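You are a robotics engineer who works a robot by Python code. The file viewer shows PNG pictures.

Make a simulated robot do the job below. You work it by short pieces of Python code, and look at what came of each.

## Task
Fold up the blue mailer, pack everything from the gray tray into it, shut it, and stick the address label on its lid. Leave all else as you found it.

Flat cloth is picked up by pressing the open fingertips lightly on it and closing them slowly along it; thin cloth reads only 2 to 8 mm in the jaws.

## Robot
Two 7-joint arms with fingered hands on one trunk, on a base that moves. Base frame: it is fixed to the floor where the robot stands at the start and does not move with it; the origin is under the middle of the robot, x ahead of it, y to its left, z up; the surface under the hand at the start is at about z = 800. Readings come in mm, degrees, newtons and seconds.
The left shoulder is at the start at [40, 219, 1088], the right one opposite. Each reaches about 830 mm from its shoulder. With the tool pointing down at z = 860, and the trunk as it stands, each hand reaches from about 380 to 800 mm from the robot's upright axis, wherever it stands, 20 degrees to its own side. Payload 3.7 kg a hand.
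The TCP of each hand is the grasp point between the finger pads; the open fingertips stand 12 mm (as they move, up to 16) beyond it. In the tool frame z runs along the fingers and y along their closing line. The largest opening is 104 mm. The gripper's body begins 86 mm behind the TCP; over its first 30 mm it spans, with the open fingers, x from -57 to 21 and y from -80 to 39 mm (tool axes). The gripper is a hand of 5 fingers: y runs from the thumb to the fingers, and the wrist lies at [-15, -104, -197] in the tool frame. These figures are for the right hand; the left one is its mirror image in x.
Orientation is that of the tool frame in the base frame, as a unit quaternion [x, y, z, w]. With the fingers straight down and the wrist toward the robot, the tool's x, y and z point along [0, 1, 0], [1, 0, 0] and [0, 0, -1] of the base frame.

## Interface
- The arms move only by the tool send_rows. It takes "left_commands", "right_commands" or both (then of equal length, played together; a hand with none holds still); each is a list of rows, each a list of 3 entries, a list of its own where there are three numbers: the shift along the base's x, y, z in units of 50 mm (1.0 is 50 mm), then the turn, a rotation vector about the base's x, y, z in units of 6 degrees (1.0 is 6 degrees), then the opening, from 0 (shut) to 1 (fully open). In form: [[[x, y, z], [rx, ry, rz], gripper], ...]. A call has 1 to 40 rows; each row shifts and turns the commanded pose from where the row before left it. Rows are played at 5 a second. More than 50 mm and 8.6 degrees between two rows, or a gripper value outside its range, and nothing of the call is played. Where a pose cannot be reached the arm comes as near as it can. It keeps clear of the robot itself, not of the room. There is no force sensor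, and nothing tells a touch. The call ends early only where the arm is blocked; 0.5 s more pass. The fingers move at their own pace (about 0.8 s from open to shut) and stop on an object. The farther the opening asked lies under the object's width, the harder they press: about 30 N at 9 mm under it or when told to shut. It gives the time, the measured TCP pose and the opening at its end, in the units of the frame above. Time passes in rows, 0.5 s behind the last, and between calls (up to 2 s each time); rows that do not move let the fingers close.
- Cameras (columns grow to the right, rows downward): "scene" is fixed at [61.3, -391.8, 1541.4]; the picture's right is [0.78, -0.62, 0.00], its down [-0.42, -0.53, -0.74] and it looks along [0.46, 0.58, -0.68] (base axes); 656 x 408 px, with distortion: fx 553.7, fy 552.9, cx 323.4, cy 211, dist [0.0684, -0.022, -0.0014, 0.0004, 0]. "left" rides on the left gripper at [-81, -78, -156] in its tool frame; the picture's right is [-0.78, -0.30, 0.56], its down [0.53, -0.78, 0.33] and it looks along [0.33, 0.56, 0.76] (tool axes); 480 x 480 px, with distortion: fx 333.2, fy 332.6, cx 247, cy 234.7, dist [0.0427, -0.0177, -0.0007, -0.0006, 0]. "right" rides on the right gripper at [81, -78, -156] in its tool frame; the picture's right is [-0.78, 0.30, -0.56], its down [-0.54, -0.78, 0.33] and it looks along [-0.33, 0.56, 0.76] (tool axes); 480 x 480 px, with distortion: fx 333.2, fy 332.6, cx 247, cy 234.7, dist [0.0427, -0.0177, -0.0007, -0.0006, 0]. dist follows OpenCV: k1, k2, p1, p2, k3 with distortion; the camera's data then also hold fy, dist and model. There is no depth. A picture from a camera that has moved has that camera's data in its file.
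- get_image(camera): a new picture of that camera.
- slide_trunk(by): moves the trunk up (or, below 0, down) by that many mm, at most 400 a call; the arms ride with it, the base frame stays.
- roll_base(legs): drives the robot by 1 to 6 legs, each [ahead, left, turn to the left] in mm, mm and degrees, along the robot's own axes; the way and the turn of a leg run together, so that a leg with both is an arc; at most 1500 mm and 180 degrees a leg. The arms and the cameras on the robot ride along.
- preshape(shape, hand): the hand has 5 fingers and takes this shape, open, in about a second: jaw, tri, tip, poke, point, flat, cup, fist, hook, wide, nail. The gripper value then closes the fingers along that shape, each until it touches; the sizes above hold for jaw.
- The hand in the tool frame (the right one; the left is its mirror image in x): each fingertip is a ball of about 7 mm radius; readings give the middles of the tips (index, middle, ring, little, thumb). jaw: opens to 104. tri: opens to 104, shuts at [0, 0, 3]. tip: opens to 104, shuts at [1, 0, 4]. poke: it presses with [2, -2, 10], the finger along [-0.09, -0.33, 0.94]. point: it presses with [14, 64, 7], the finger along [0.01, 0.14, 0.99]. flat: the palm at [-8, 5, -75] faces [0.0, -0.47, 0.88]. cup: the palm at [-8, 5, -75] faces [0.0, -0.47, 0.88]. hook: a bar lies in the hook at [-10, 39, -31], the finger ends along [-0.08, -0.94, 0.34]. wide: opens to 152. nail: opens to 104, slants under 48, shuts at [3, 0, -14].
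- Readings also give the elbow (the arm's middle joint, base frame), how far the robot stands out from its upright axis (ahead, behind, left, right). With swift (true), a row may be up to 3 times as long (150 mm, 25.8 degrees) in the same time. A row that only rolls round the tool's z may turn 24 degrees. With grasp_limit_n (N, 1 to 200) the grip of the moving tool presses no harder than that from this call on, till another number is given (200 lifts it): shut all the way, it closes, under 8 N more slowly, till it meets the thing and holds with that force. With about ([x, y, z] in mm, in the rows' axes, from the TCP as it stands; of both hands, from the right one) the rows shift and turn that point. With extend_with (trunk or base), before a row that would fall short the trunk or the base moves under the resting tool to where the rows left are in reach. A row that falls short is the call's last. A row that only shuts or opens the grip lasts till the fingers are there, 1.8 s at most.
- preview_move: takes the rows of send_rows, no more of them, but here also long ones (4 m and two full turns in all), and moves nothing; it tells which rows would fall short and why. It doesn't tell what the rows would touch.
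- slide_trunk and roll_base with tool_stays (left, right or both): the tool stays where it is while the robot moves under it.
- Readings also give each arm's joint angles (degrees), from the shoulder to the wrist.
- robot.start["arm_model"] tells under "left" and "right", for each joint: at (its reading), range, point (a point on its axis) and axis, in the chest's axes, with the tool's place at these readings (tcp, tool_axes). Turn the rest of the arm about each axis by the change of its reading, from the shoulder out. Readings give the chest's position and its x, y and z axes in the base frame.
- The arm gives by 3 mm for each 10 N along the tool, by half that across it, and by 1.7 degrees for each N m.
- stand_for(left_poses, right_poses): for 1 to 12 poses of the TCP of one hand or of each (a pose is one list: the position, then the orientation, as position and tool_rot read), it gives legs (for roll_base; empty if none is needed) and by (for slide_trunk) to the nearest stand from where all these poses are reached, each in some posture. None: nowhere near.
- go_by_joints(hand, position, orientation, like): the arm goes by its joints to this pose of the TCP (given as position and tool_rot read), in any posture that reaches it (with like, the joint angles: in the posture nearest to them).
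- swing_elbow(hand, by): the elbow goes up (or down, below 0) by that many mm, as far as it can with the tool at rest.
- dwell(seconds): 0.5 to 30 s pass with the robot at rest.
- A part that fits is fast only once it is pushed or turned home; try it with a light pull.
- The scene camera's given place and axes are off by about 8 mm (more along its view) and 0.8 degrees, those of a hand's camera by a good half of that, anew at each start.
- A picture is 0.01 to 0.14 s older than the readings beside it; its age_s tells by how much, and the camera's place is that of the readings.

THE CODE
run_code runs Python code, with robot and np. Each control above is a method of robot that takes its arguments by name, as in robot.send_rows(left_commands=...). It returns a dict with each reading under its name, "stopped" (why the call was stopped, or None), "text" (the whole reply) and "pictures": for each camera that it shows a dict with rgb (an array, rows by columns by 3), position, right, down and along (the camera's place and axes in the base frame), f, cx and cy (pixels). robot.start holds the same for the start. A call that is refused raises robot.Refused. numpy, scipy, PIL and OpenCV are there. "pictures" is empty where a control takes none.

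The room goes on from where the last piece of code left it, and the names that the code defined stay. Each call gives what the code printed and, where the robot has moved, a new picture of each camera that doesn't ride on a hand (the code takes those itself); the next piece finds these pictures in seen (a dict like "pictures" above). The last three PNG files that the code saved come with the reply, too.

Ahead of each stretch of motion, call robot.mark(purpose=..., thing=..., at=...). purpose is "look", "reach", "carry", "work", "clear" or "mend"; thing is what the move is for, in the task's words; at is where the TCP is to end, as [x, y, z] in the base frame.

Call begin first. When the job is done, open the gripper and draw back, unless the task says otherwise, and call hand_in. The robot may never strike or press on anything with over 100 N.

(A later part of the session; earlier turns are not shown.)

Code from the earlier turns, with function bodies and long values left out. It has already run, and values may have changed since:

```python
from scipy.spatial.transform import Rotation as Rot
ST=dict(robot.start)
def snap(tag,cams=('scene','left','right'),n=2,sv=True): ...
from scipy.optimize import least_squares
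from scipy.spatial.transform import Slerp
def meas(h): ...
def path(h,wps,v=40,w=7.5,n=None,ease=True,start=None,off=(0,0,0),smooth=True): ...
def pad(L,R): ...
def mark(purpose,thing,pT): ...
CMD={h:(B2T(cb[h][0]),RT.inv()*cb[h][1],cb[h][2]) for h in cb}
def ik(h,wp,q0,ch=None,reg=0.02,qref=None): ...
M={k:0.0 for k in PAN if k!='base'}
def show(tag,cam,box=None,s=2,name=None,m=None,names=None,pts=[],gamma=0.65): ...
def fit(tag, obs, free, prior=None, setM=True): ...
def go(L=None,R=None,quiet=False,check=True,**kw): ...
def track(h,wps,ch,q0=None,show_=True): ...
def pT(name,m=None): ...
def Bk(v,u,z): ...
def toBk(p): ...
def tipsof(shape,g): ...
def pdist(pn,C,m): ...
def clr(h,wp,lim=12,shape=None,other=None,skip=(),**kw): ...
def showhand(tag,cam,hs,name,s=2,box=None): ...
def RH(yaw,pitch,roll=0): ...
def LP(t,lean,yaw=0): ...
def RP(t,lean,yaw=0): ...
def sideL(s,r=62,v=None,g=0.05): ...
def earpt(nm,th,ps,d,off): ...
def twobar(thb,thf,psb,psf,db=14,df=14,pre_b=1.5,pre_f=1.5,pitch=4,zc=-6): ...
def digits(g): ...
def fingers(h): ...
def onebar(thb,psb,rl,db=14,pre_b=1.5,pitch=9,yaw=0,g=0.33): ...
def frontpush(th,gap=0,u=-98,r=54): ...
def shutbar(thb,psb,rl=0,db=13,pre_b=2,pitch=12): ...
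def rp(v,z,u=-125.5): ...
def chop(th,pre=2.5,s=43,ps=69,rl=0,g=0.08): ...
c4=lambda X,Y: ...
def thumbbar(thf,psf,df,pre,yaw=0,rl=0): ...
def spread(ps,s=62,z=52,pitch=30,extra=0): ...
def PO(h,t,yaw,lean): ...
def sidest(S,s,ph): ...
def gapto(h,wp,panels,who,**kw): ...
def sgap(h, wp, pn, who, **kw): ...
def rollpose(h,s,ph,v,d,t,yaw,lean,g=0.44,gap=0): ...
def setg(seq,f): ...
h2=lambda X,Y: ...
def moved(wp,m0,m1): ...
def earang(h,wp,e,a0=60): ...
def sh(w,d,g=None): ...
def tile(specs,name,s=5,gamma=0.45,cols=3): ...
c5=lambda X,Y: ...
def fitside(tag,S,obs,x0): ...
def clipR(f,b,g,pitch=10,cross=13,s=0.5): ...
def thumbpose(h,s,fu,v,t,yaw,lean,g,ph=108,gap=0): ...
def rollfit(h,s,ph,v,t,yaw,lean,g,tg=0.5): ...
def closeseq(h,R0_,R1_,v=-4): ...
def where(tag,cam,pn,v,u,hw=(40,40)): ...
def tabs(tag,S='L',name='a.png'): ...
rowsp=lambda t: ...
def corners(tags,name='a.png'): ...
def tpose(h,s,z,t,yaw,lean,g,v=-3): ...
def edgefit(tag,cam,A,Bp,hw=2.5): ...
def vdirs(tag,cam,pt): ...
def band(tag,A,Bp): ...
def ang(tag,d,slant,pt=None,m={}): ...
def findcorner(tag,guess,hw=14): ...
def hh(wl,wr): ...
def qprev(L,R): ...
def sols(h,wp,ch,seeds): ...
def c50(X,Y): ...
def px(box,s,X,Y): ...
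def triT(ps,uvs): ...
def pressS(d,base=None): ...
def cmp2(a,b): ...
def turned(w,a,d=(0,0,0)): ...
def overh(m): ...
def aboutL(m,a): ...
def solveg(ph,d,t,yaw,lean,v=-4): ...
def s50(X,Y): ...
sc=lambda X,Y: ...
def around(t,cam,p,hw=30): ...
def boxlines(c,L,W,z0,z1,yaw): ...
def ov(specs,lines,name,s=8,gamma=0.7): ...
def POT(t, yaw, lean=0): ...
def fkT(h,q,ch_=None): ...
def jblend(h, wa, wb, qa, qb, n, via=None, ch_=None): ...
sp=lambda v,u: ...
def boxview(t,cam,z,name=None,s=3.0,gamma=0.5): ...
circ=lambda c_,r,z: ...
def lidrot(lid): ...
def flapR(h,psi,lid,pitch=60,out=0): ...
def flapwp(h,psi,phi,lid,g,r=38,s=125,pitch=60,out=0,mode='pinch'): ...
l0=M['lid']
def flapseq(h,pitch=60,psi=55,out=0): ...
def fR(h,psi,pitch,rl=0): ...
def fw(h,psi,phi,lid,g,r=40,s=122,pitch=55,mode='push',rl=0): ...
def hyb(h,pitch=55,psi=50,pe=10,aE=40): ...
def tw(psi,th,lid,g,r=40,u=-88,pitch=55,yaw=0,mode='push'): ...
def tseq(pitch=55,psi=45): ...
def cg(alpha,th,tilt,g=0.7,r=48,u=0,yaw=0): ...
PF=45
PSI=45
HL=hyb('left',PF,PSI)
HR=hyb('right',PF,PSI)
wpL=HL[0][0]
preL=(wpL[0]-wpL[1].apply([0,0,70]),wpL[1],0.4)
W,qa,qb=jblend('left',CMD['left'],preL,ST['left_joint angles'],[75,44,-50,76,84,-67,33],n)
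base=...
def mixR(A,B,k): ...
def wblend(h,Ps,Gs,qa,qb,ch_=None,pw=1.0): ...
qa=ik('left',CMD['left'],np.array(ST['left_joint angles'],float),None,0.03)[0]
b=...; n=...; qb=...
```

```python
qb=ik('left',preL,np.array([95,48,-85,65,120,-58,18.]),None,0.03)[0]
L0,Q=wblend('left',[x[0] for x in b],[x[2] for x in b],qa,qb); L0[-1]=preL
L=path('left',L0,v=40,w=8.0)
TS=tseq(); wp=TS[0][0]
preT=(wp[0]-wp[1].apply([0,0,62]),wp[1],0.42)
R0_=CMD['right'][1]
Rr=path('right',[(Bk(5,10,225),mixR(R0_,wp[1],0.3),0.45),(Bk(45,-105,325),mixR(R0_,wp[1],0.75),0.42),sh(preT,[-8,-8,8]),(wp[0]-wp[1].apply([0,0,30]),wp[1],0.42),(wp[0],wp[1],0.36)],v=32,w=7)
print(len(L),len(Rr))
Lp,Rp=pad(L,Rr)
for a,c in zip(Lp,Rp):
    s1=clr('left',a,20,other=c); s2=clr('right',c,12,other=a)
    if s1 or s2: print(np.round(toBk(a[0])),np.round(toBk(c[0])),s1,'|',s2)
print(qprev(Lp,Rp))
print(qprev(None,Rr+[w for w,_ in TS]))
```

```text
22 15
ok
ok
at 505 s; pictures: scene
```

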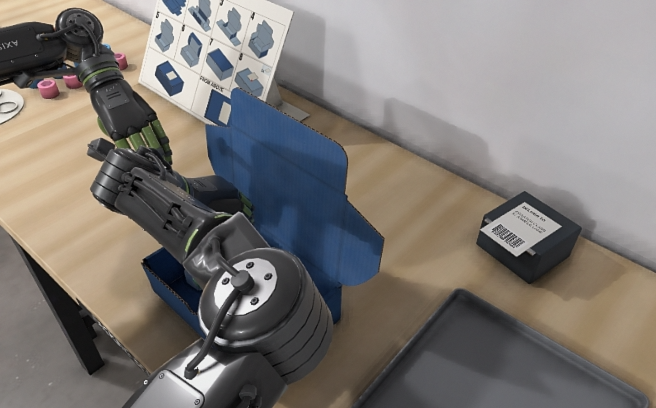

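```python
Rr=path('right',[(Bk(5,10,225),mixR(R0_,wp[1],0.3),0.45),(Bk(45,-105,328),mixR(R0_,wp[1],0.75),0.42),sh(preT,[-8,-8,10]),(wp[0]-wp[1].apply([0,0,30]),wp[1],0.42),(wp[0],wp[1],0.36)],v=32,w=7,n=22)
print([ (i,clr('right',c,12,other=a)) for i,(a,c) in enumerate(zip(L,Rr)) if clr('right',c,12,other=a)])
mark('reach','mailer lid (tuck flap)',wp[0])
go(L,Rr)
snap('144');
```

```text
[]
t 511.3 stopped None base [-184.6, -15.0, 11.6] chest z 1089.0
left T [ 81.9 114.7 250.2] dev [-0.5  4.2  0.3] rot [-0.1  0.5 -0.1] w 42.4 q [126, 44, -142, 64, -7, 45, 174]
    idx [109.4 105.1 251.7] mid [111.4 118.7 239. ] thumb [ 53.2 114.7 248.5] tool [-6.7, 28.1, 4.3] [0.1, -28.6, 2.7]
right T [  70.3 -186.7  283.1] dev [-0.2  0.7 -2.5] rot [-0.2 -0.3  0.3] w 36.6 q [104, 30, -83, 77, 88, -61, 66]
    idx [  94.6 -180.9  281.4] mid [  95.3 -194.9  272.1] thumb [  48.  -184.5  282.6] tool [5.8, 24.0, 4.2] [-0.4, -22.3, 2.1]
at 511 s; pictures: scene, scene.png, left.png, right.png
```

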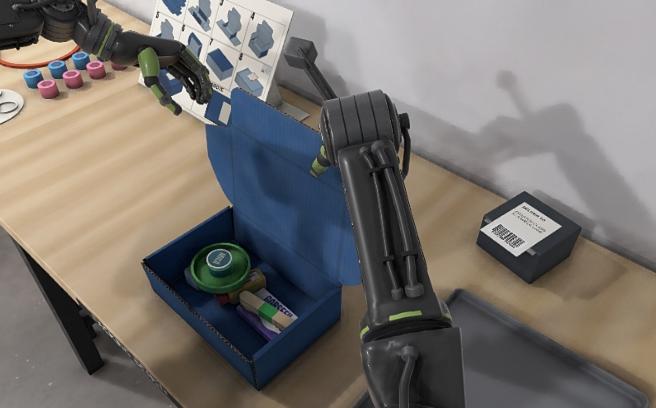

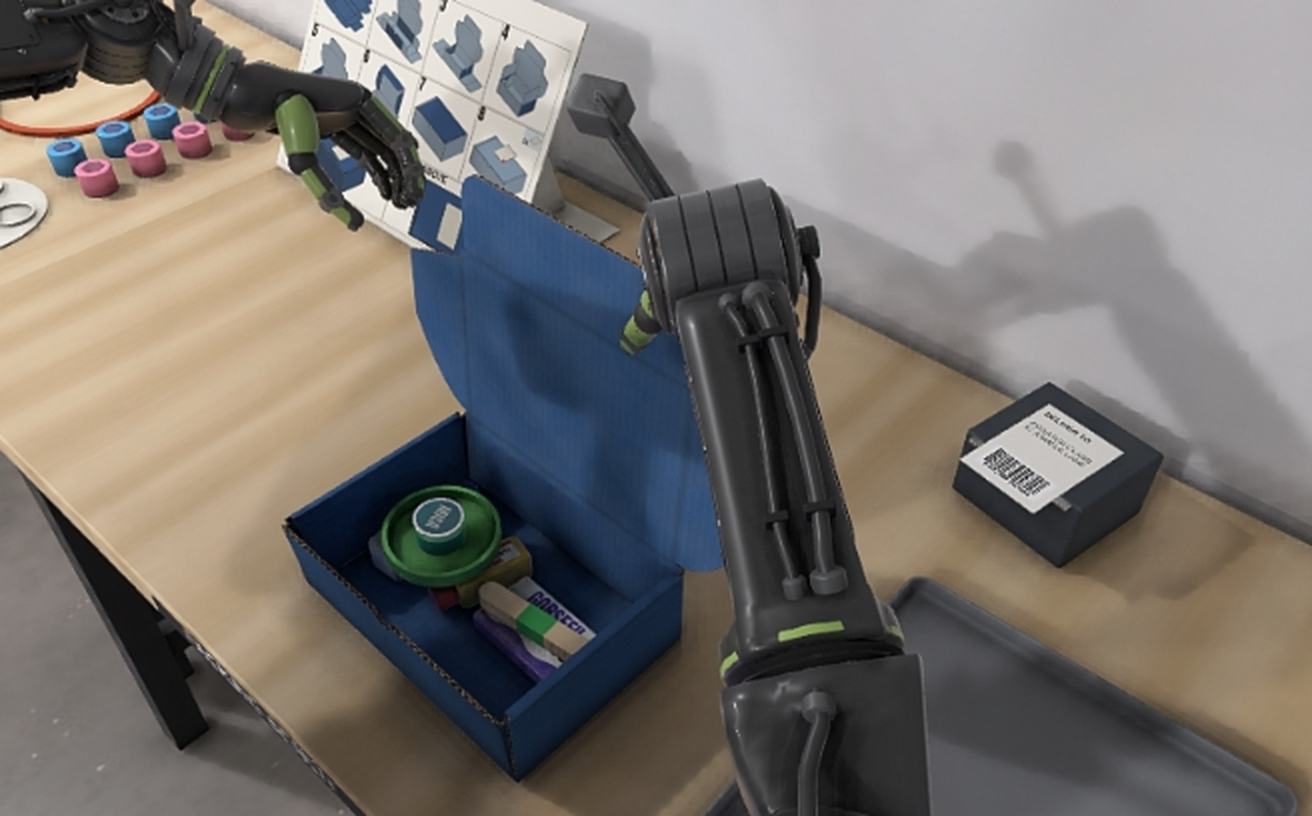

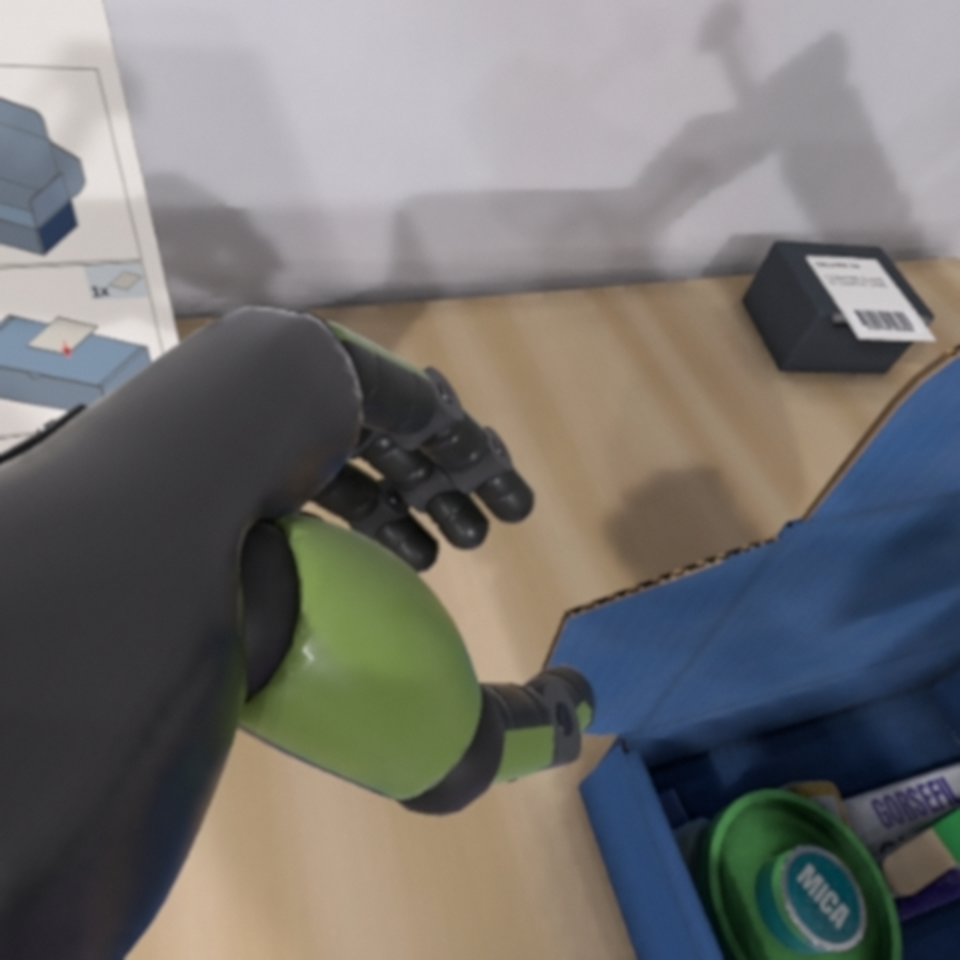

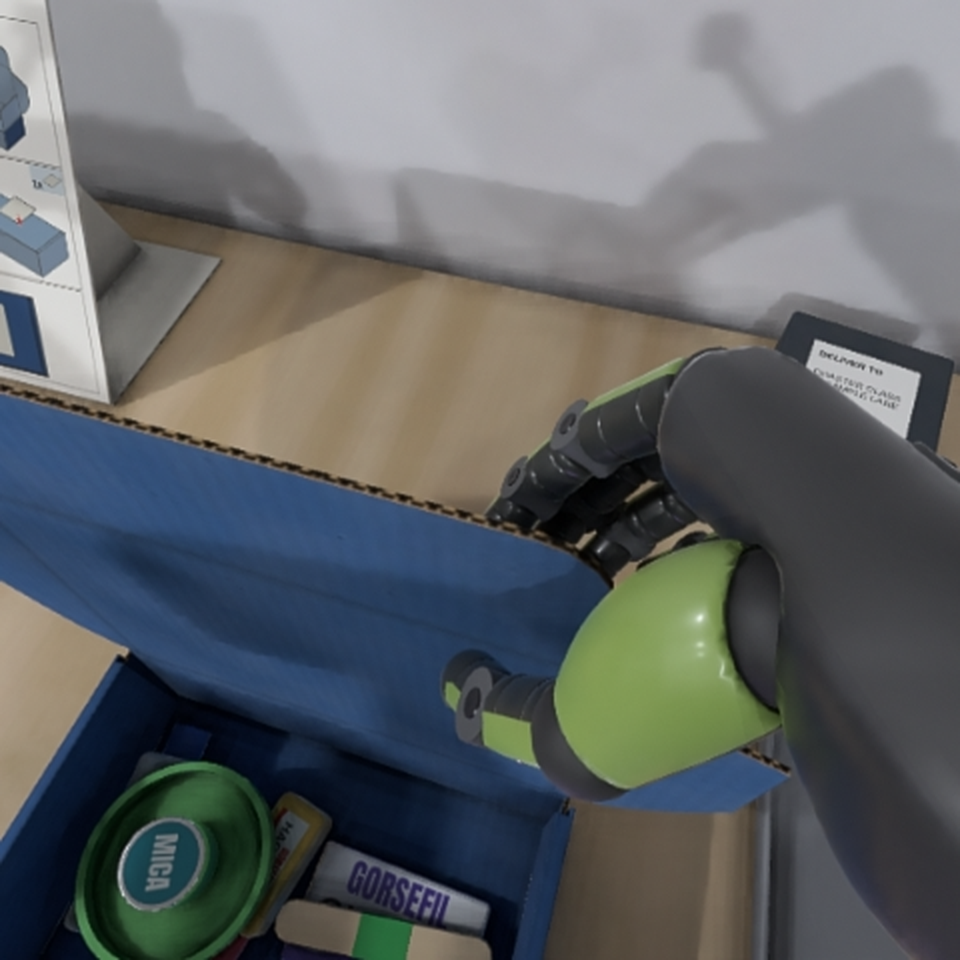

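```python
show('144','scene',(120,70,400,400),3,'a.png',names=['lid','tuck','flL','flR','front','sL','sR','tL','tR'])
show('144','left',(200,150,480,480),3,'b.png',names=['lid','tuck','flL','flR','front','sL','sR','tL','tR'])
show('144','right',None,2,'c.png',names=['lid','tuck','flL','flR','front','sL','sR','tL','tR']);
```

```text
at 511 s; pictures: a.png, b.png, c.png
```

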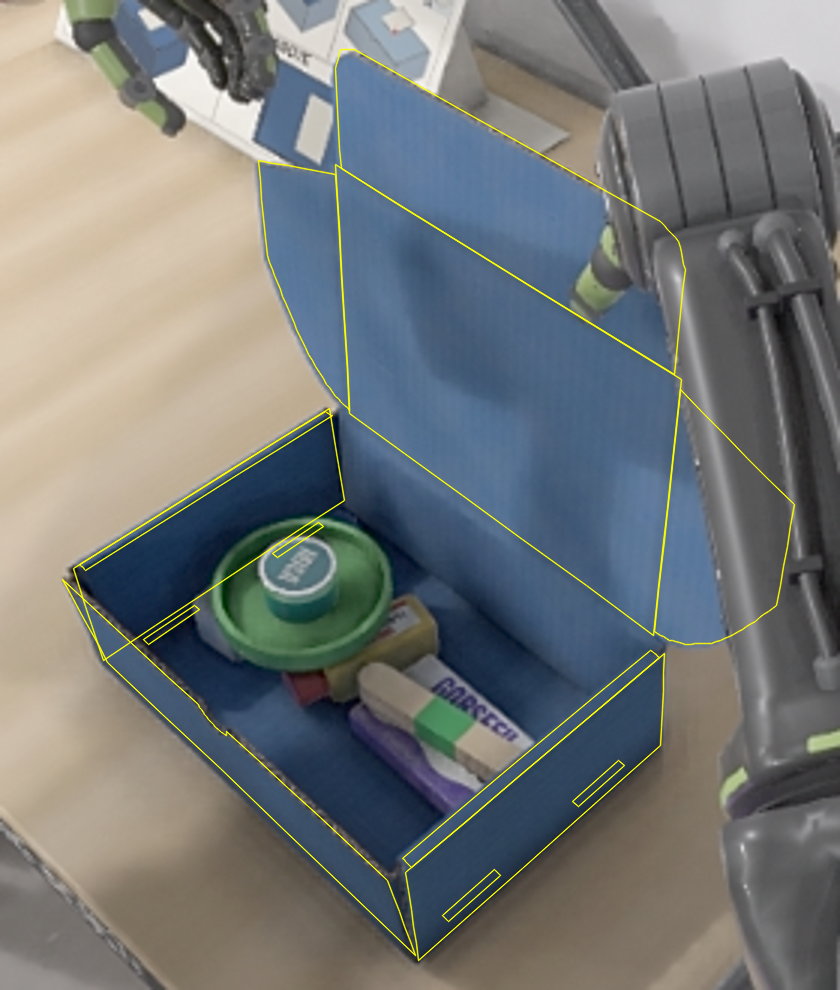

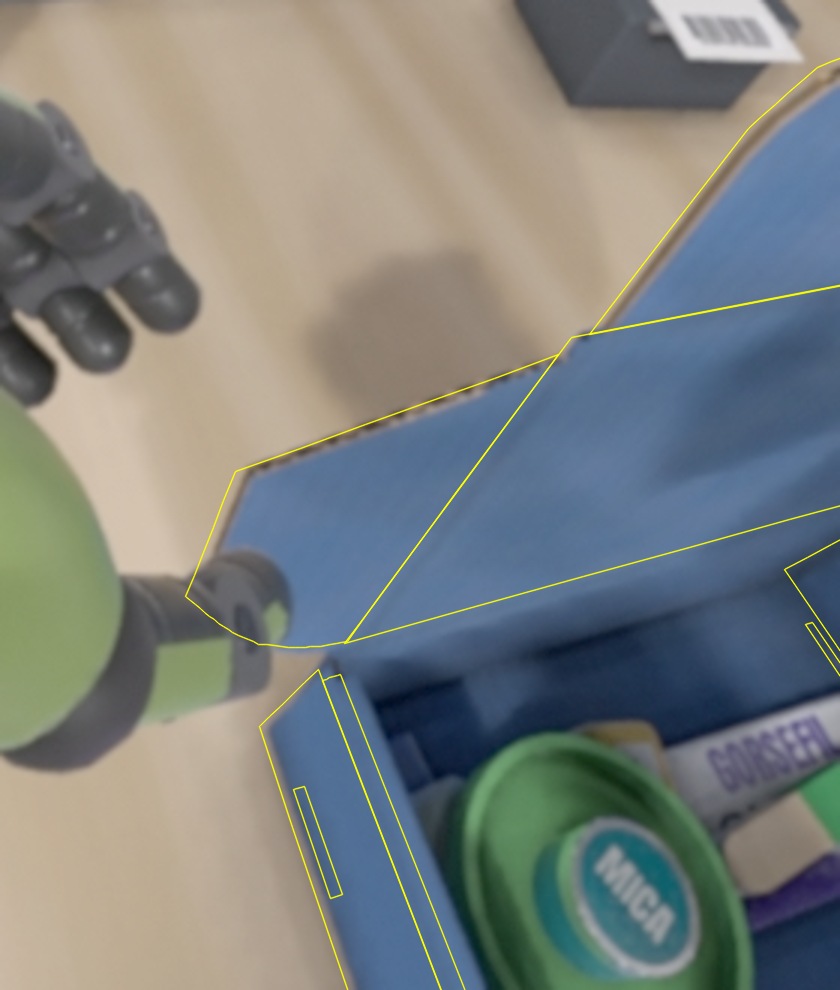

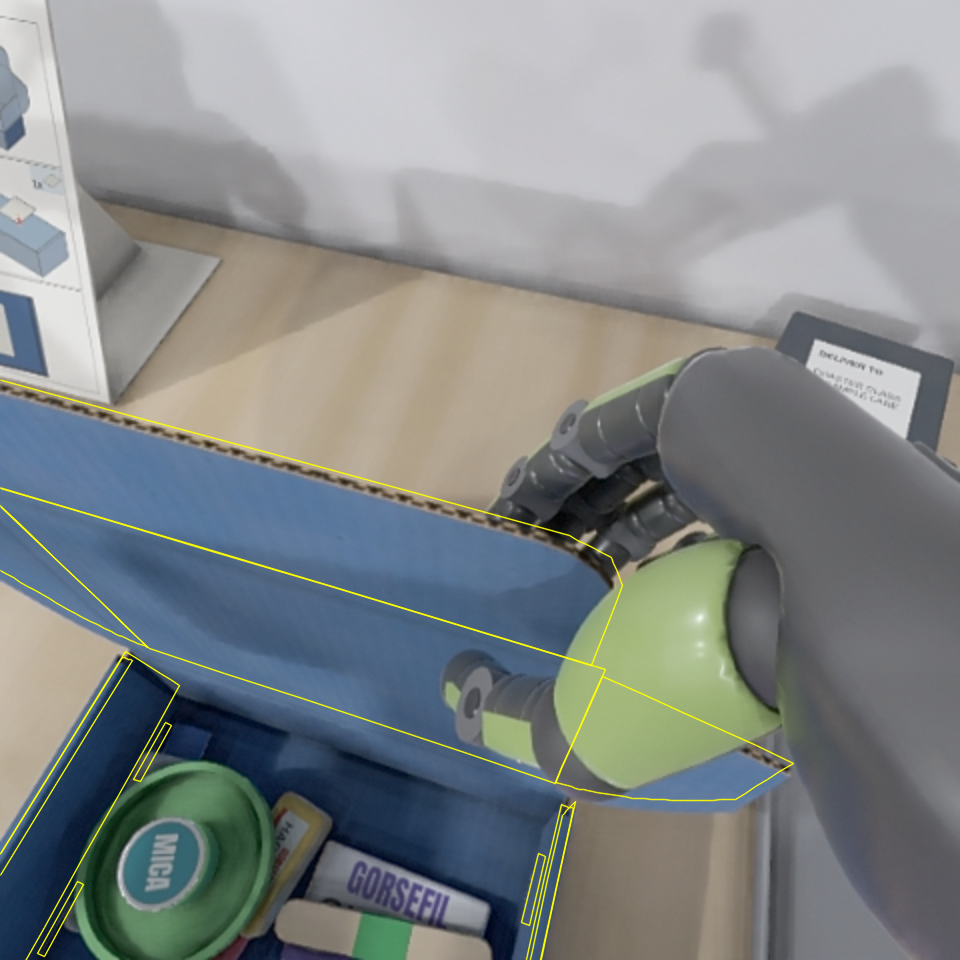

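```python
A=[tw(a-4,a,l0,0,mode='pinch')[0] for a in(0,12,24,36,48)]
A=[sh(w,[-1,0,1.5]) for w in A]
Rr=[A[0]]+path('right',A[1:],v=20,w=6.5,start=A[0])
mark('work','mailer lid (tuck flap)',A[-1][0])
go(None,Rr,grasp_limit_n=12)
snap('145',sv=False)
M['tuck']=48
nm=['lid','tuck','flL','flR','front','sL','sR','tL','tR']
show('145','scene',(120,70,400,400),3,'a.png',names=nm)
show('145','left',(200,100,480,430),3,'b.png',names=nm)
show('145','right',None,2,'c.png',names=nm);
```

```text
t 513.8 stopped None base [-184.6, -15.0, 11.6] chest z 1088.3
left T [ 82.3 114.3 251.2] dev [-0.1  3.8  1.3] rot [-0.   0.3 -0.1] w 42.4 q [126, 44, -142, 64, -6, 45, 174]
    idx [109.8 104.8 252.7] mid [111.8 118.3 240.1] thumb [ 53.6 114.3 249.4] tool [-6.7, 28.1, 4.3] [0.1, -28.6, 2.7]
right T [  37.2 -184.1  278.2] dev [-1.7  1.3  1.9] rot [-0.2 -0.1  0.4] w 2.3 q [88, 44, -82, 115, 11, -48, 102]
    idx [  44.1 -177.3  283.9] mid [  46.1 -190.7  275.6] thumb [  33.9 -182.3  272.9] tool [5.6, 8.7, 4.4] [0.5, -6.1, 2.1]
at 514 s; pictures: scene, a.png, b.png, c.png
```

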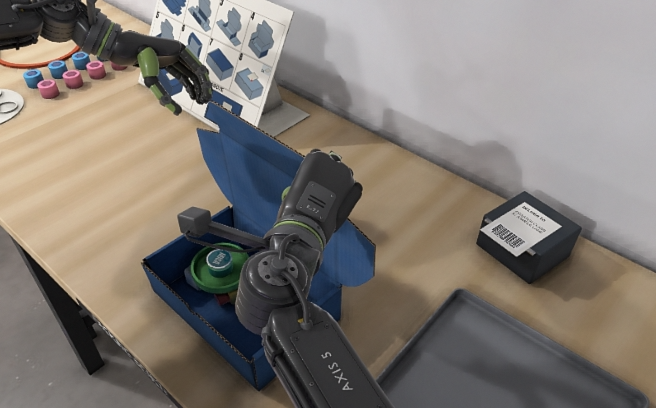

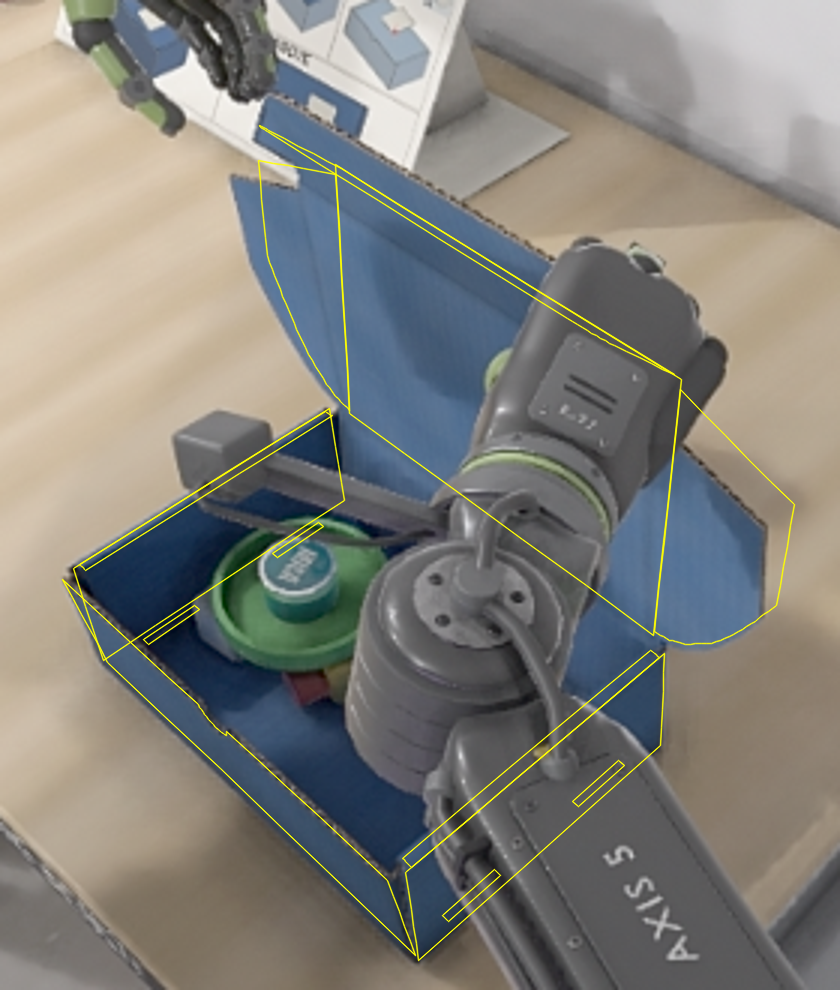

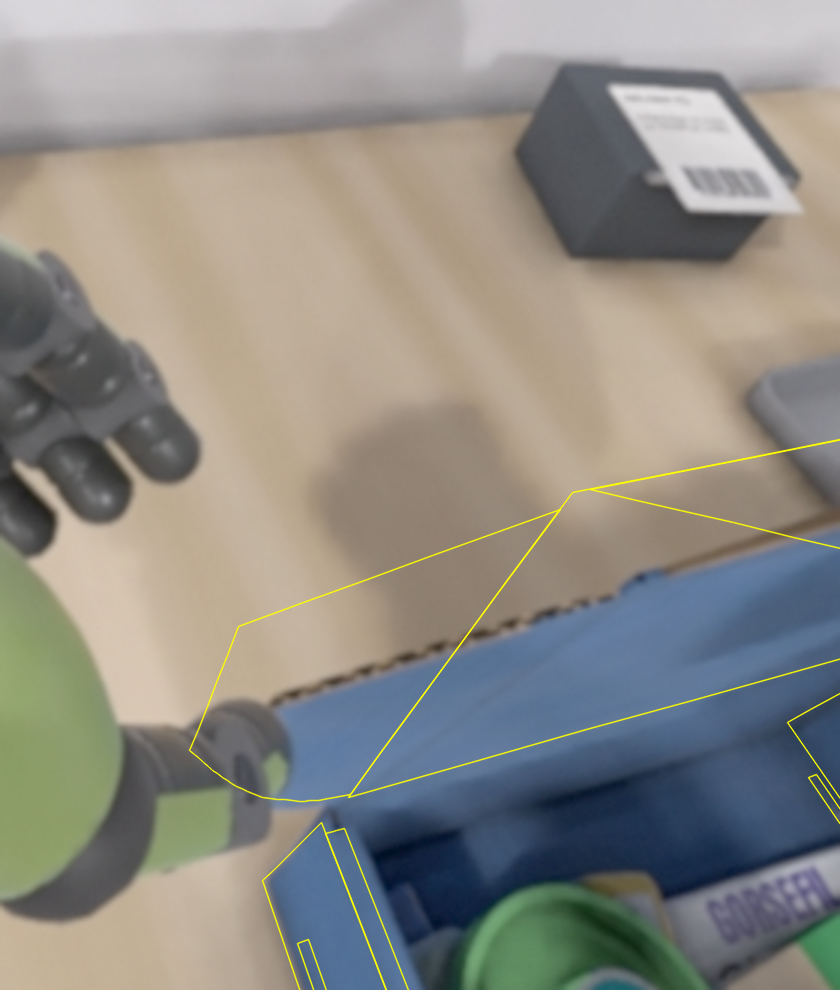

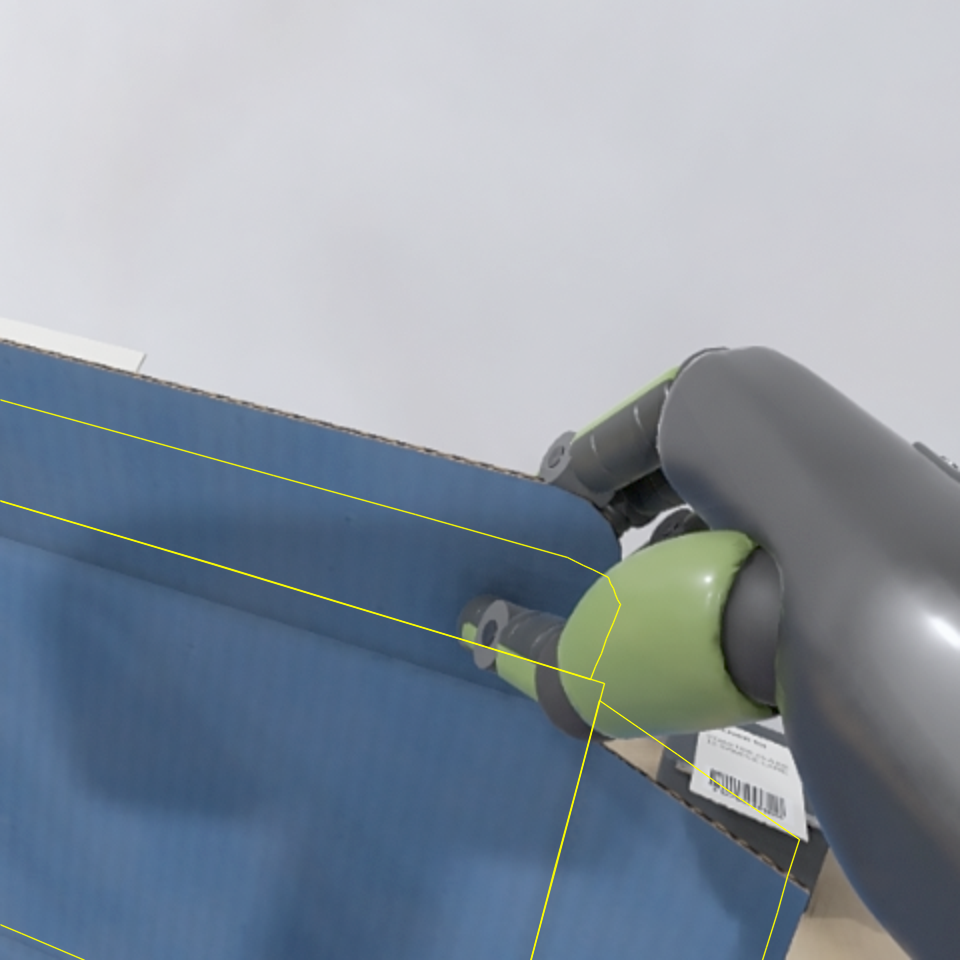

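```python
bx=(120,70,400,400)
obs=[('scene','flL',301.5,190,px(bx,3,231,174)),('scene','flR',301.5,-190,px(bx,3,766,527)),('scene','flR',238.5,-190,px(bx,3,763,613)),('scene','tuck',400,111,px(bx,3,267,97)),('right','flR',301.5,-190,h2(811,892)),('right','tuck',404.5,-100,h2(560,482))]
fit('145',obs,['lid','tuck','flL','flR'])
show('145','scene',bx,3,'a.png',names=nm)
show('145','right',None,2,'c.png',names=nm);
pm=meas('right')[0]; Rm,tm=pT('tuck'); print('TCP in tuck coords',Rm.T@(pm-tm))
```

```text
{'lid': 8.0, 'tuck': 13.6, 'flL': -2.2, 'flR': 0.3} res [ 0.4  0.9  2.   2.9  3.2 12.9]
TCP in tuck coords [363.78359505 -86.8225767   -2.14763607]
at 514 s; pictures: a.png, c.png
```

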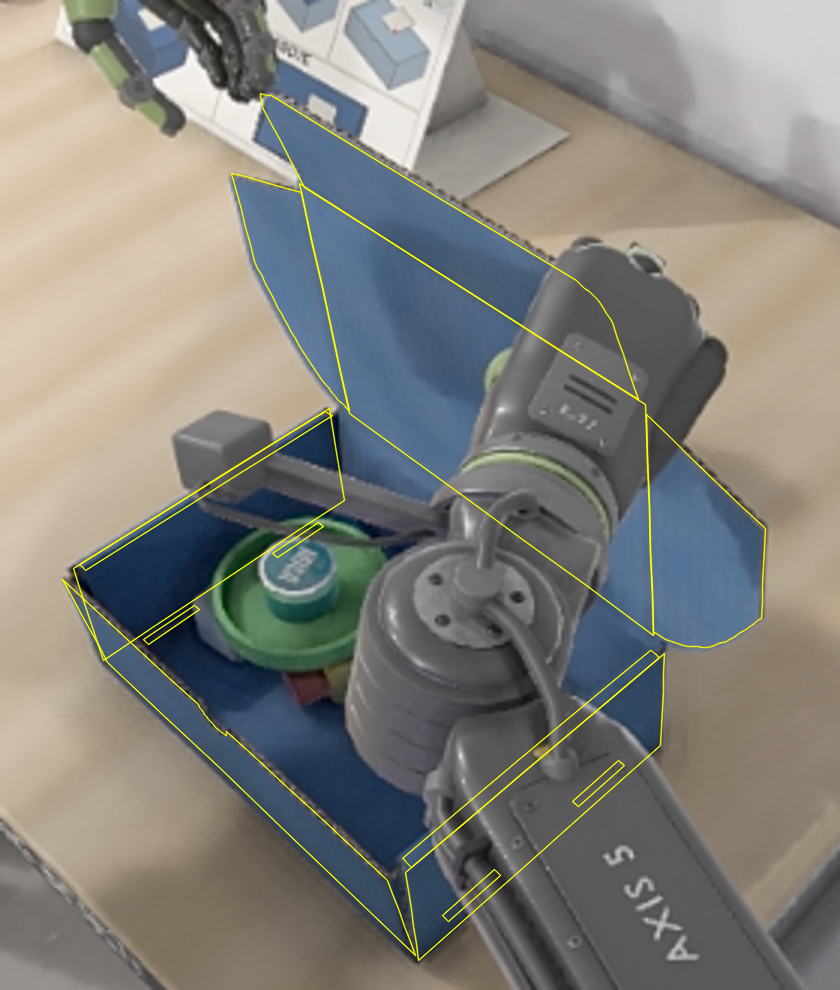

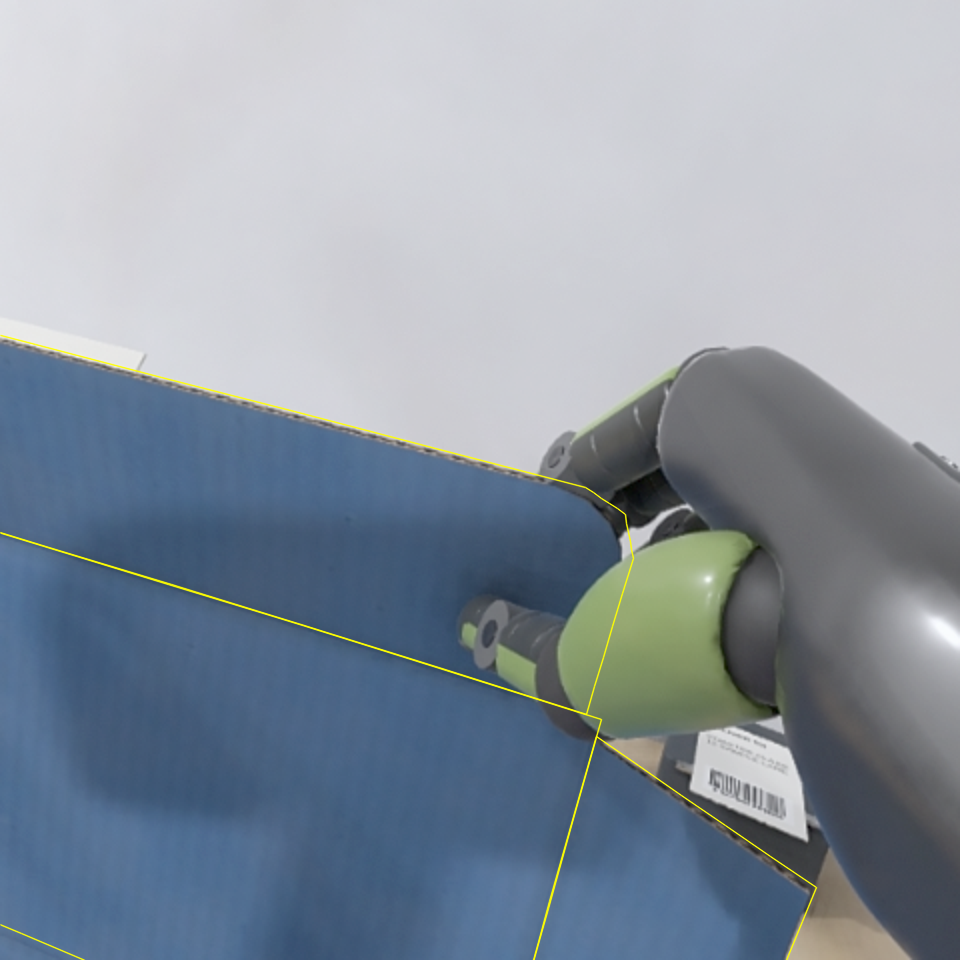

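```python
A=[tw(ps,a,l,0,r=33,mode='pinch')[0] for ps,a,l in((47,28,5.5),(50,42,3),(53,55,1))]
for w in A: print(np.round(toBk(w[0]),1))
print(np.round(toBk(CMD['right'][0]),1))
Rr=[CMD['right']]+A
mark('work','mailer lid (tuck flap)',A[-1][0])
go(None,Rr,grasp_limit_n=30)
snap('146',sv=False)
M['tuck']=55; M['lid']=1
show('146','scene',bx,3,'a.png',names=nm)
show('146','right',None,2,'c.png',names=nm);
```

```text
[ 72.4 -88.  275.1]
[ 74.3 -88.  271.3]
[ 75.8 -88.  266.5]
[ 76.3 -88.1 276.3]
t 515.1 stopped None base [-184.6, -15.0, 11.6] chest z 1089.2
left T [ 82.  114.4 251.3] dev [-0.4  3.9  1.4] rot [-0.   0.3 -0.1] w 42.4 q [127, 43, -144, 64, -4, 45, 172]
    idx [109.5 104.8 252.8] mid [111.5 118.4 240.2] thumb [ 53.3 114.4 249.5] tool [-6.7, 28.1, 4.3] [0.1, -28.6, 2.7]
right T [  36.7 -185.6  272.9] dev [-1.6 -0.3  6.4] rot [-0.2 -0.8  0.3] w 1.2 q [81, 44, -81, 116, -8, -46, 108]
    idx [  41.9 -177.6  280.1] mid [  47.  -192.   271.5] thumb [  33.9 -181.8  270.5] tool [7.0, 8.6, 4.4] [3.6, -3.7, 1.2]
at 515 s; pictures: scene, a.png, c.png
```

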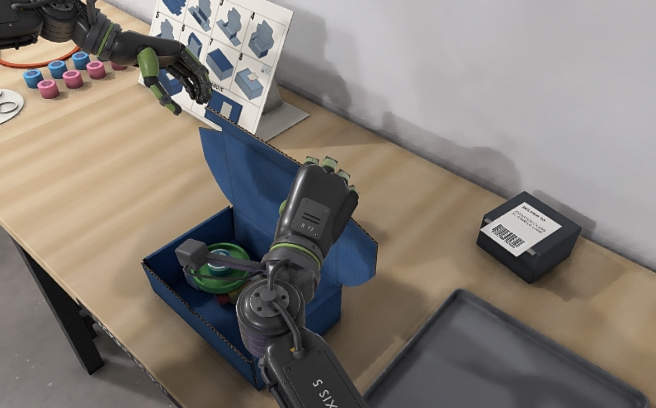

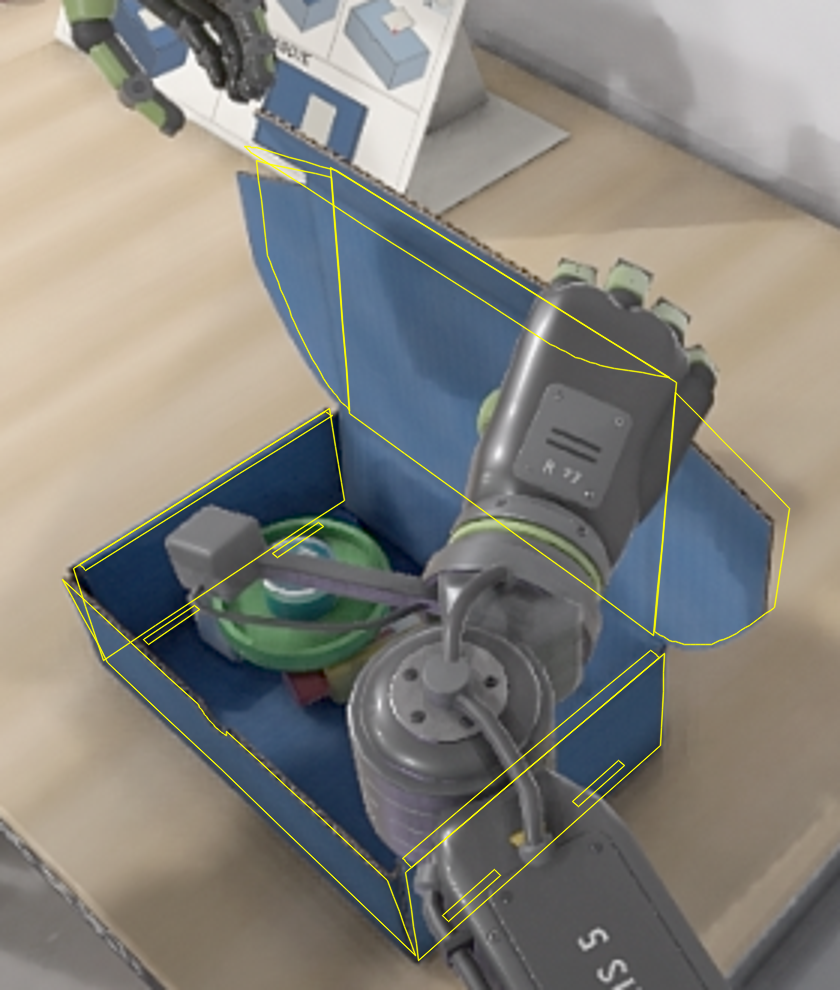

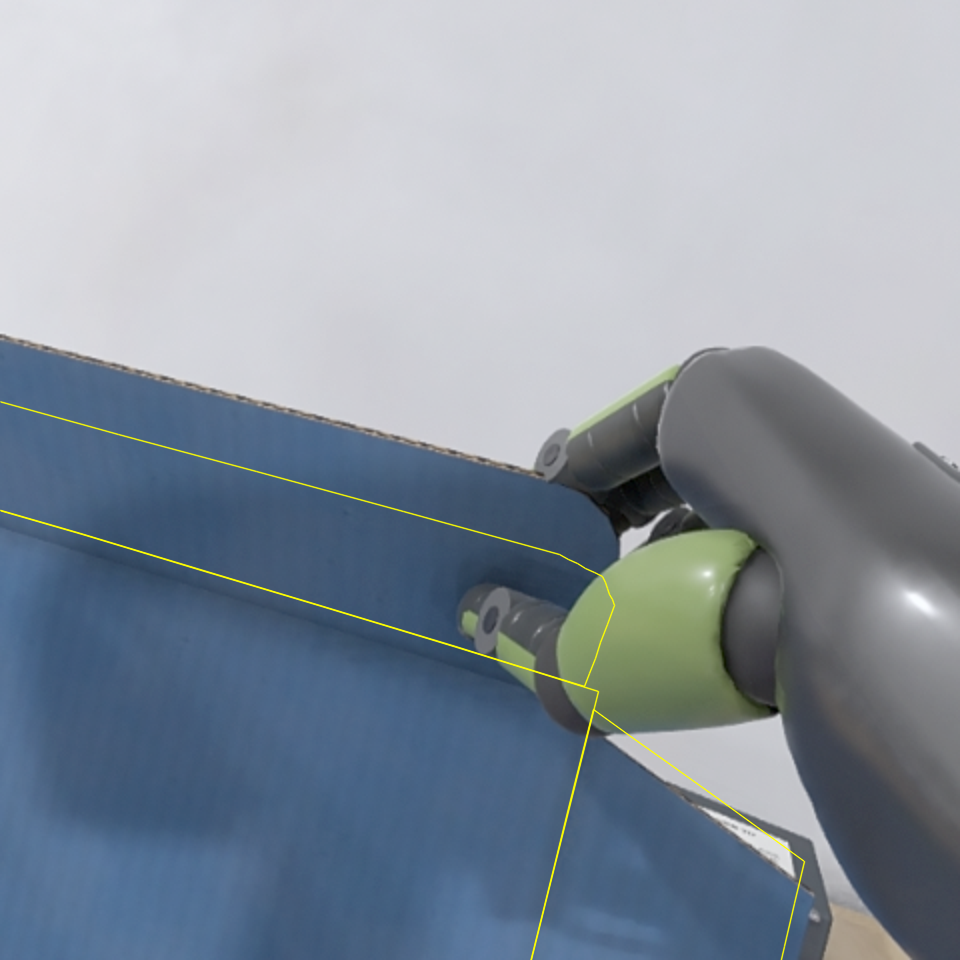

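```python
obs=[('scene','flL',301.5,190,px(bx,3,238,171)),('scene','flR',301.5,-190,px(bx,3,773,520)),('scene','flR',238.5,-190,px(bx,3,768,610)),('scene','tuck',400,111,px(bx,3,260,111))]
fit('146',obs,['lid','tuck','flL','flR'])
pm=meas('right')[0]; Rm,tm=pT('tuck'); print('TCP in tuck coords',Rm.T@(pm-tm))
A=[tw(ps,a,l,0,r=31,mode='pinch') for ps,a,l in((60,42,3),(68,48,2),(76,55,1),(84,62,1),(92,70,1))]
for w,st in A: print(np.round(toBk(w[0]),1),clr('right',w,40,**st))
track('right',[w for w,_ in A],None)
print(qprev(None,[w for w,_ in A]))
```

```text
{'lid': 3.2, 'tuck': 33.1, 'flL': 3.6, 'flR': 2.6} res [0.6 1.5 1.6 1.1]
TCP in tuck coords [364.67325771 -88.39009282   4.63157445]
[ 75.6 -88.  269.8] lid:ring6 16, tuck:idx6 -1, flR:ring6 24
[ 76.6 -88.  267.8] lid:ring6 17, tuck:idx3 -2, flR:ring6 24
[ 77.3 -88.  265.2] lid:ring6 17, tuck:idx3 -4, flR:ring6 25
[ 75.2 -88.  262.1] lid:ring6 17, tuck:idx3 -5, flR:ring6 25
[ 73.2 -88.  258.3] lid:ring6 17, tuck:idx3 -5, flR:ring6 24
r [ 56  36 -55 114 -11 -41  86] err 0.0 margin 30 elbow [-286. -539.  152.] wrist [-154. -299.  256.]
r [ 38  24 -35 112 -11 -29  61] err 0.0 margin 32 elbow [-316. -481.   69.] wrist [-149. -299.  228.]
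r [ 30  14 -24 109  -1 -16  35] err 0.0 margin 35 elbow [-341. -431.   31.] wrist [-141. -300.  201.]
r [ 27  11 -22 106  12  -3  16] err 0.0 margin 34 elbow [-353. -418.   20.] wrist [-133. -300.  174.]
r [ 28  14 -26 101  23  10   3] err 0.0 margin 37 elbow [-352. -432.   24.] wrist [-121. -301.  149.]
ok
at 515 s; pictures: scene
```

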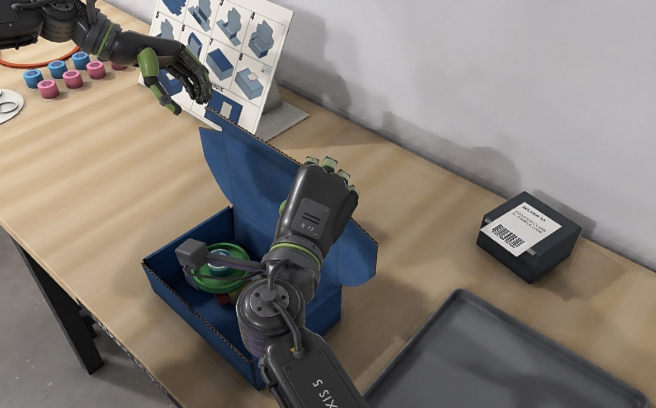

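```python
A=[tw(ps,a,l,0,r=31,mode='pinch')[0] for ps,a,l in((60,47,2.8),(67,49,2.5),(74,52,2))]
mark('work','mailer lid (tuck flap)',A[-1][0])
go(None,A,grasp_limit_n=25)
snap('147',sv=False)
M.update(tuck=52,lid=2,flL=-1,flR=0)
show('147','scene',bx,3,'a.png',names=nm)
show('147','left',(200,150,480,480),3,'b.png',names=nm)
show('147','right',None,2,'c.png',names=nm);
```

```text
t 516.2 stopped None base [-184.6, -15.0, 11.6] chest z 1087.1
left T [ 82.7 114.2 251.1] dev [0.3 3.7 1.2] rot [-0.2  0.4 -0.1] w 42.4 q [127, 43, -144, 64, -4, 45, 172]
    idx [110.2 104.7 252.6] mid [112.2 118.2 239.9] thumb [ 54.  114.2 249.3] tool [-6.7, 28.1, 4.3] [0.1, -28.6, 2.7]
right T [  36.2 -184.3  266. ] dev [-1.5  1.  -0.2] rot [-0.4  0.   0.2] w 0.9 q [66, 42, -76, 112, -47, -43, 119]
    idx [  38.2 -175.4  274.9] mid [  46.3 -190.7  268.3] thumb [  35.3 -180.8  261.9] tool [7.9, 9.0, 4.2] [2.8, -4.2, 2.0]
at 516 s; pictures: scene, a.png, b.png, c.png
```

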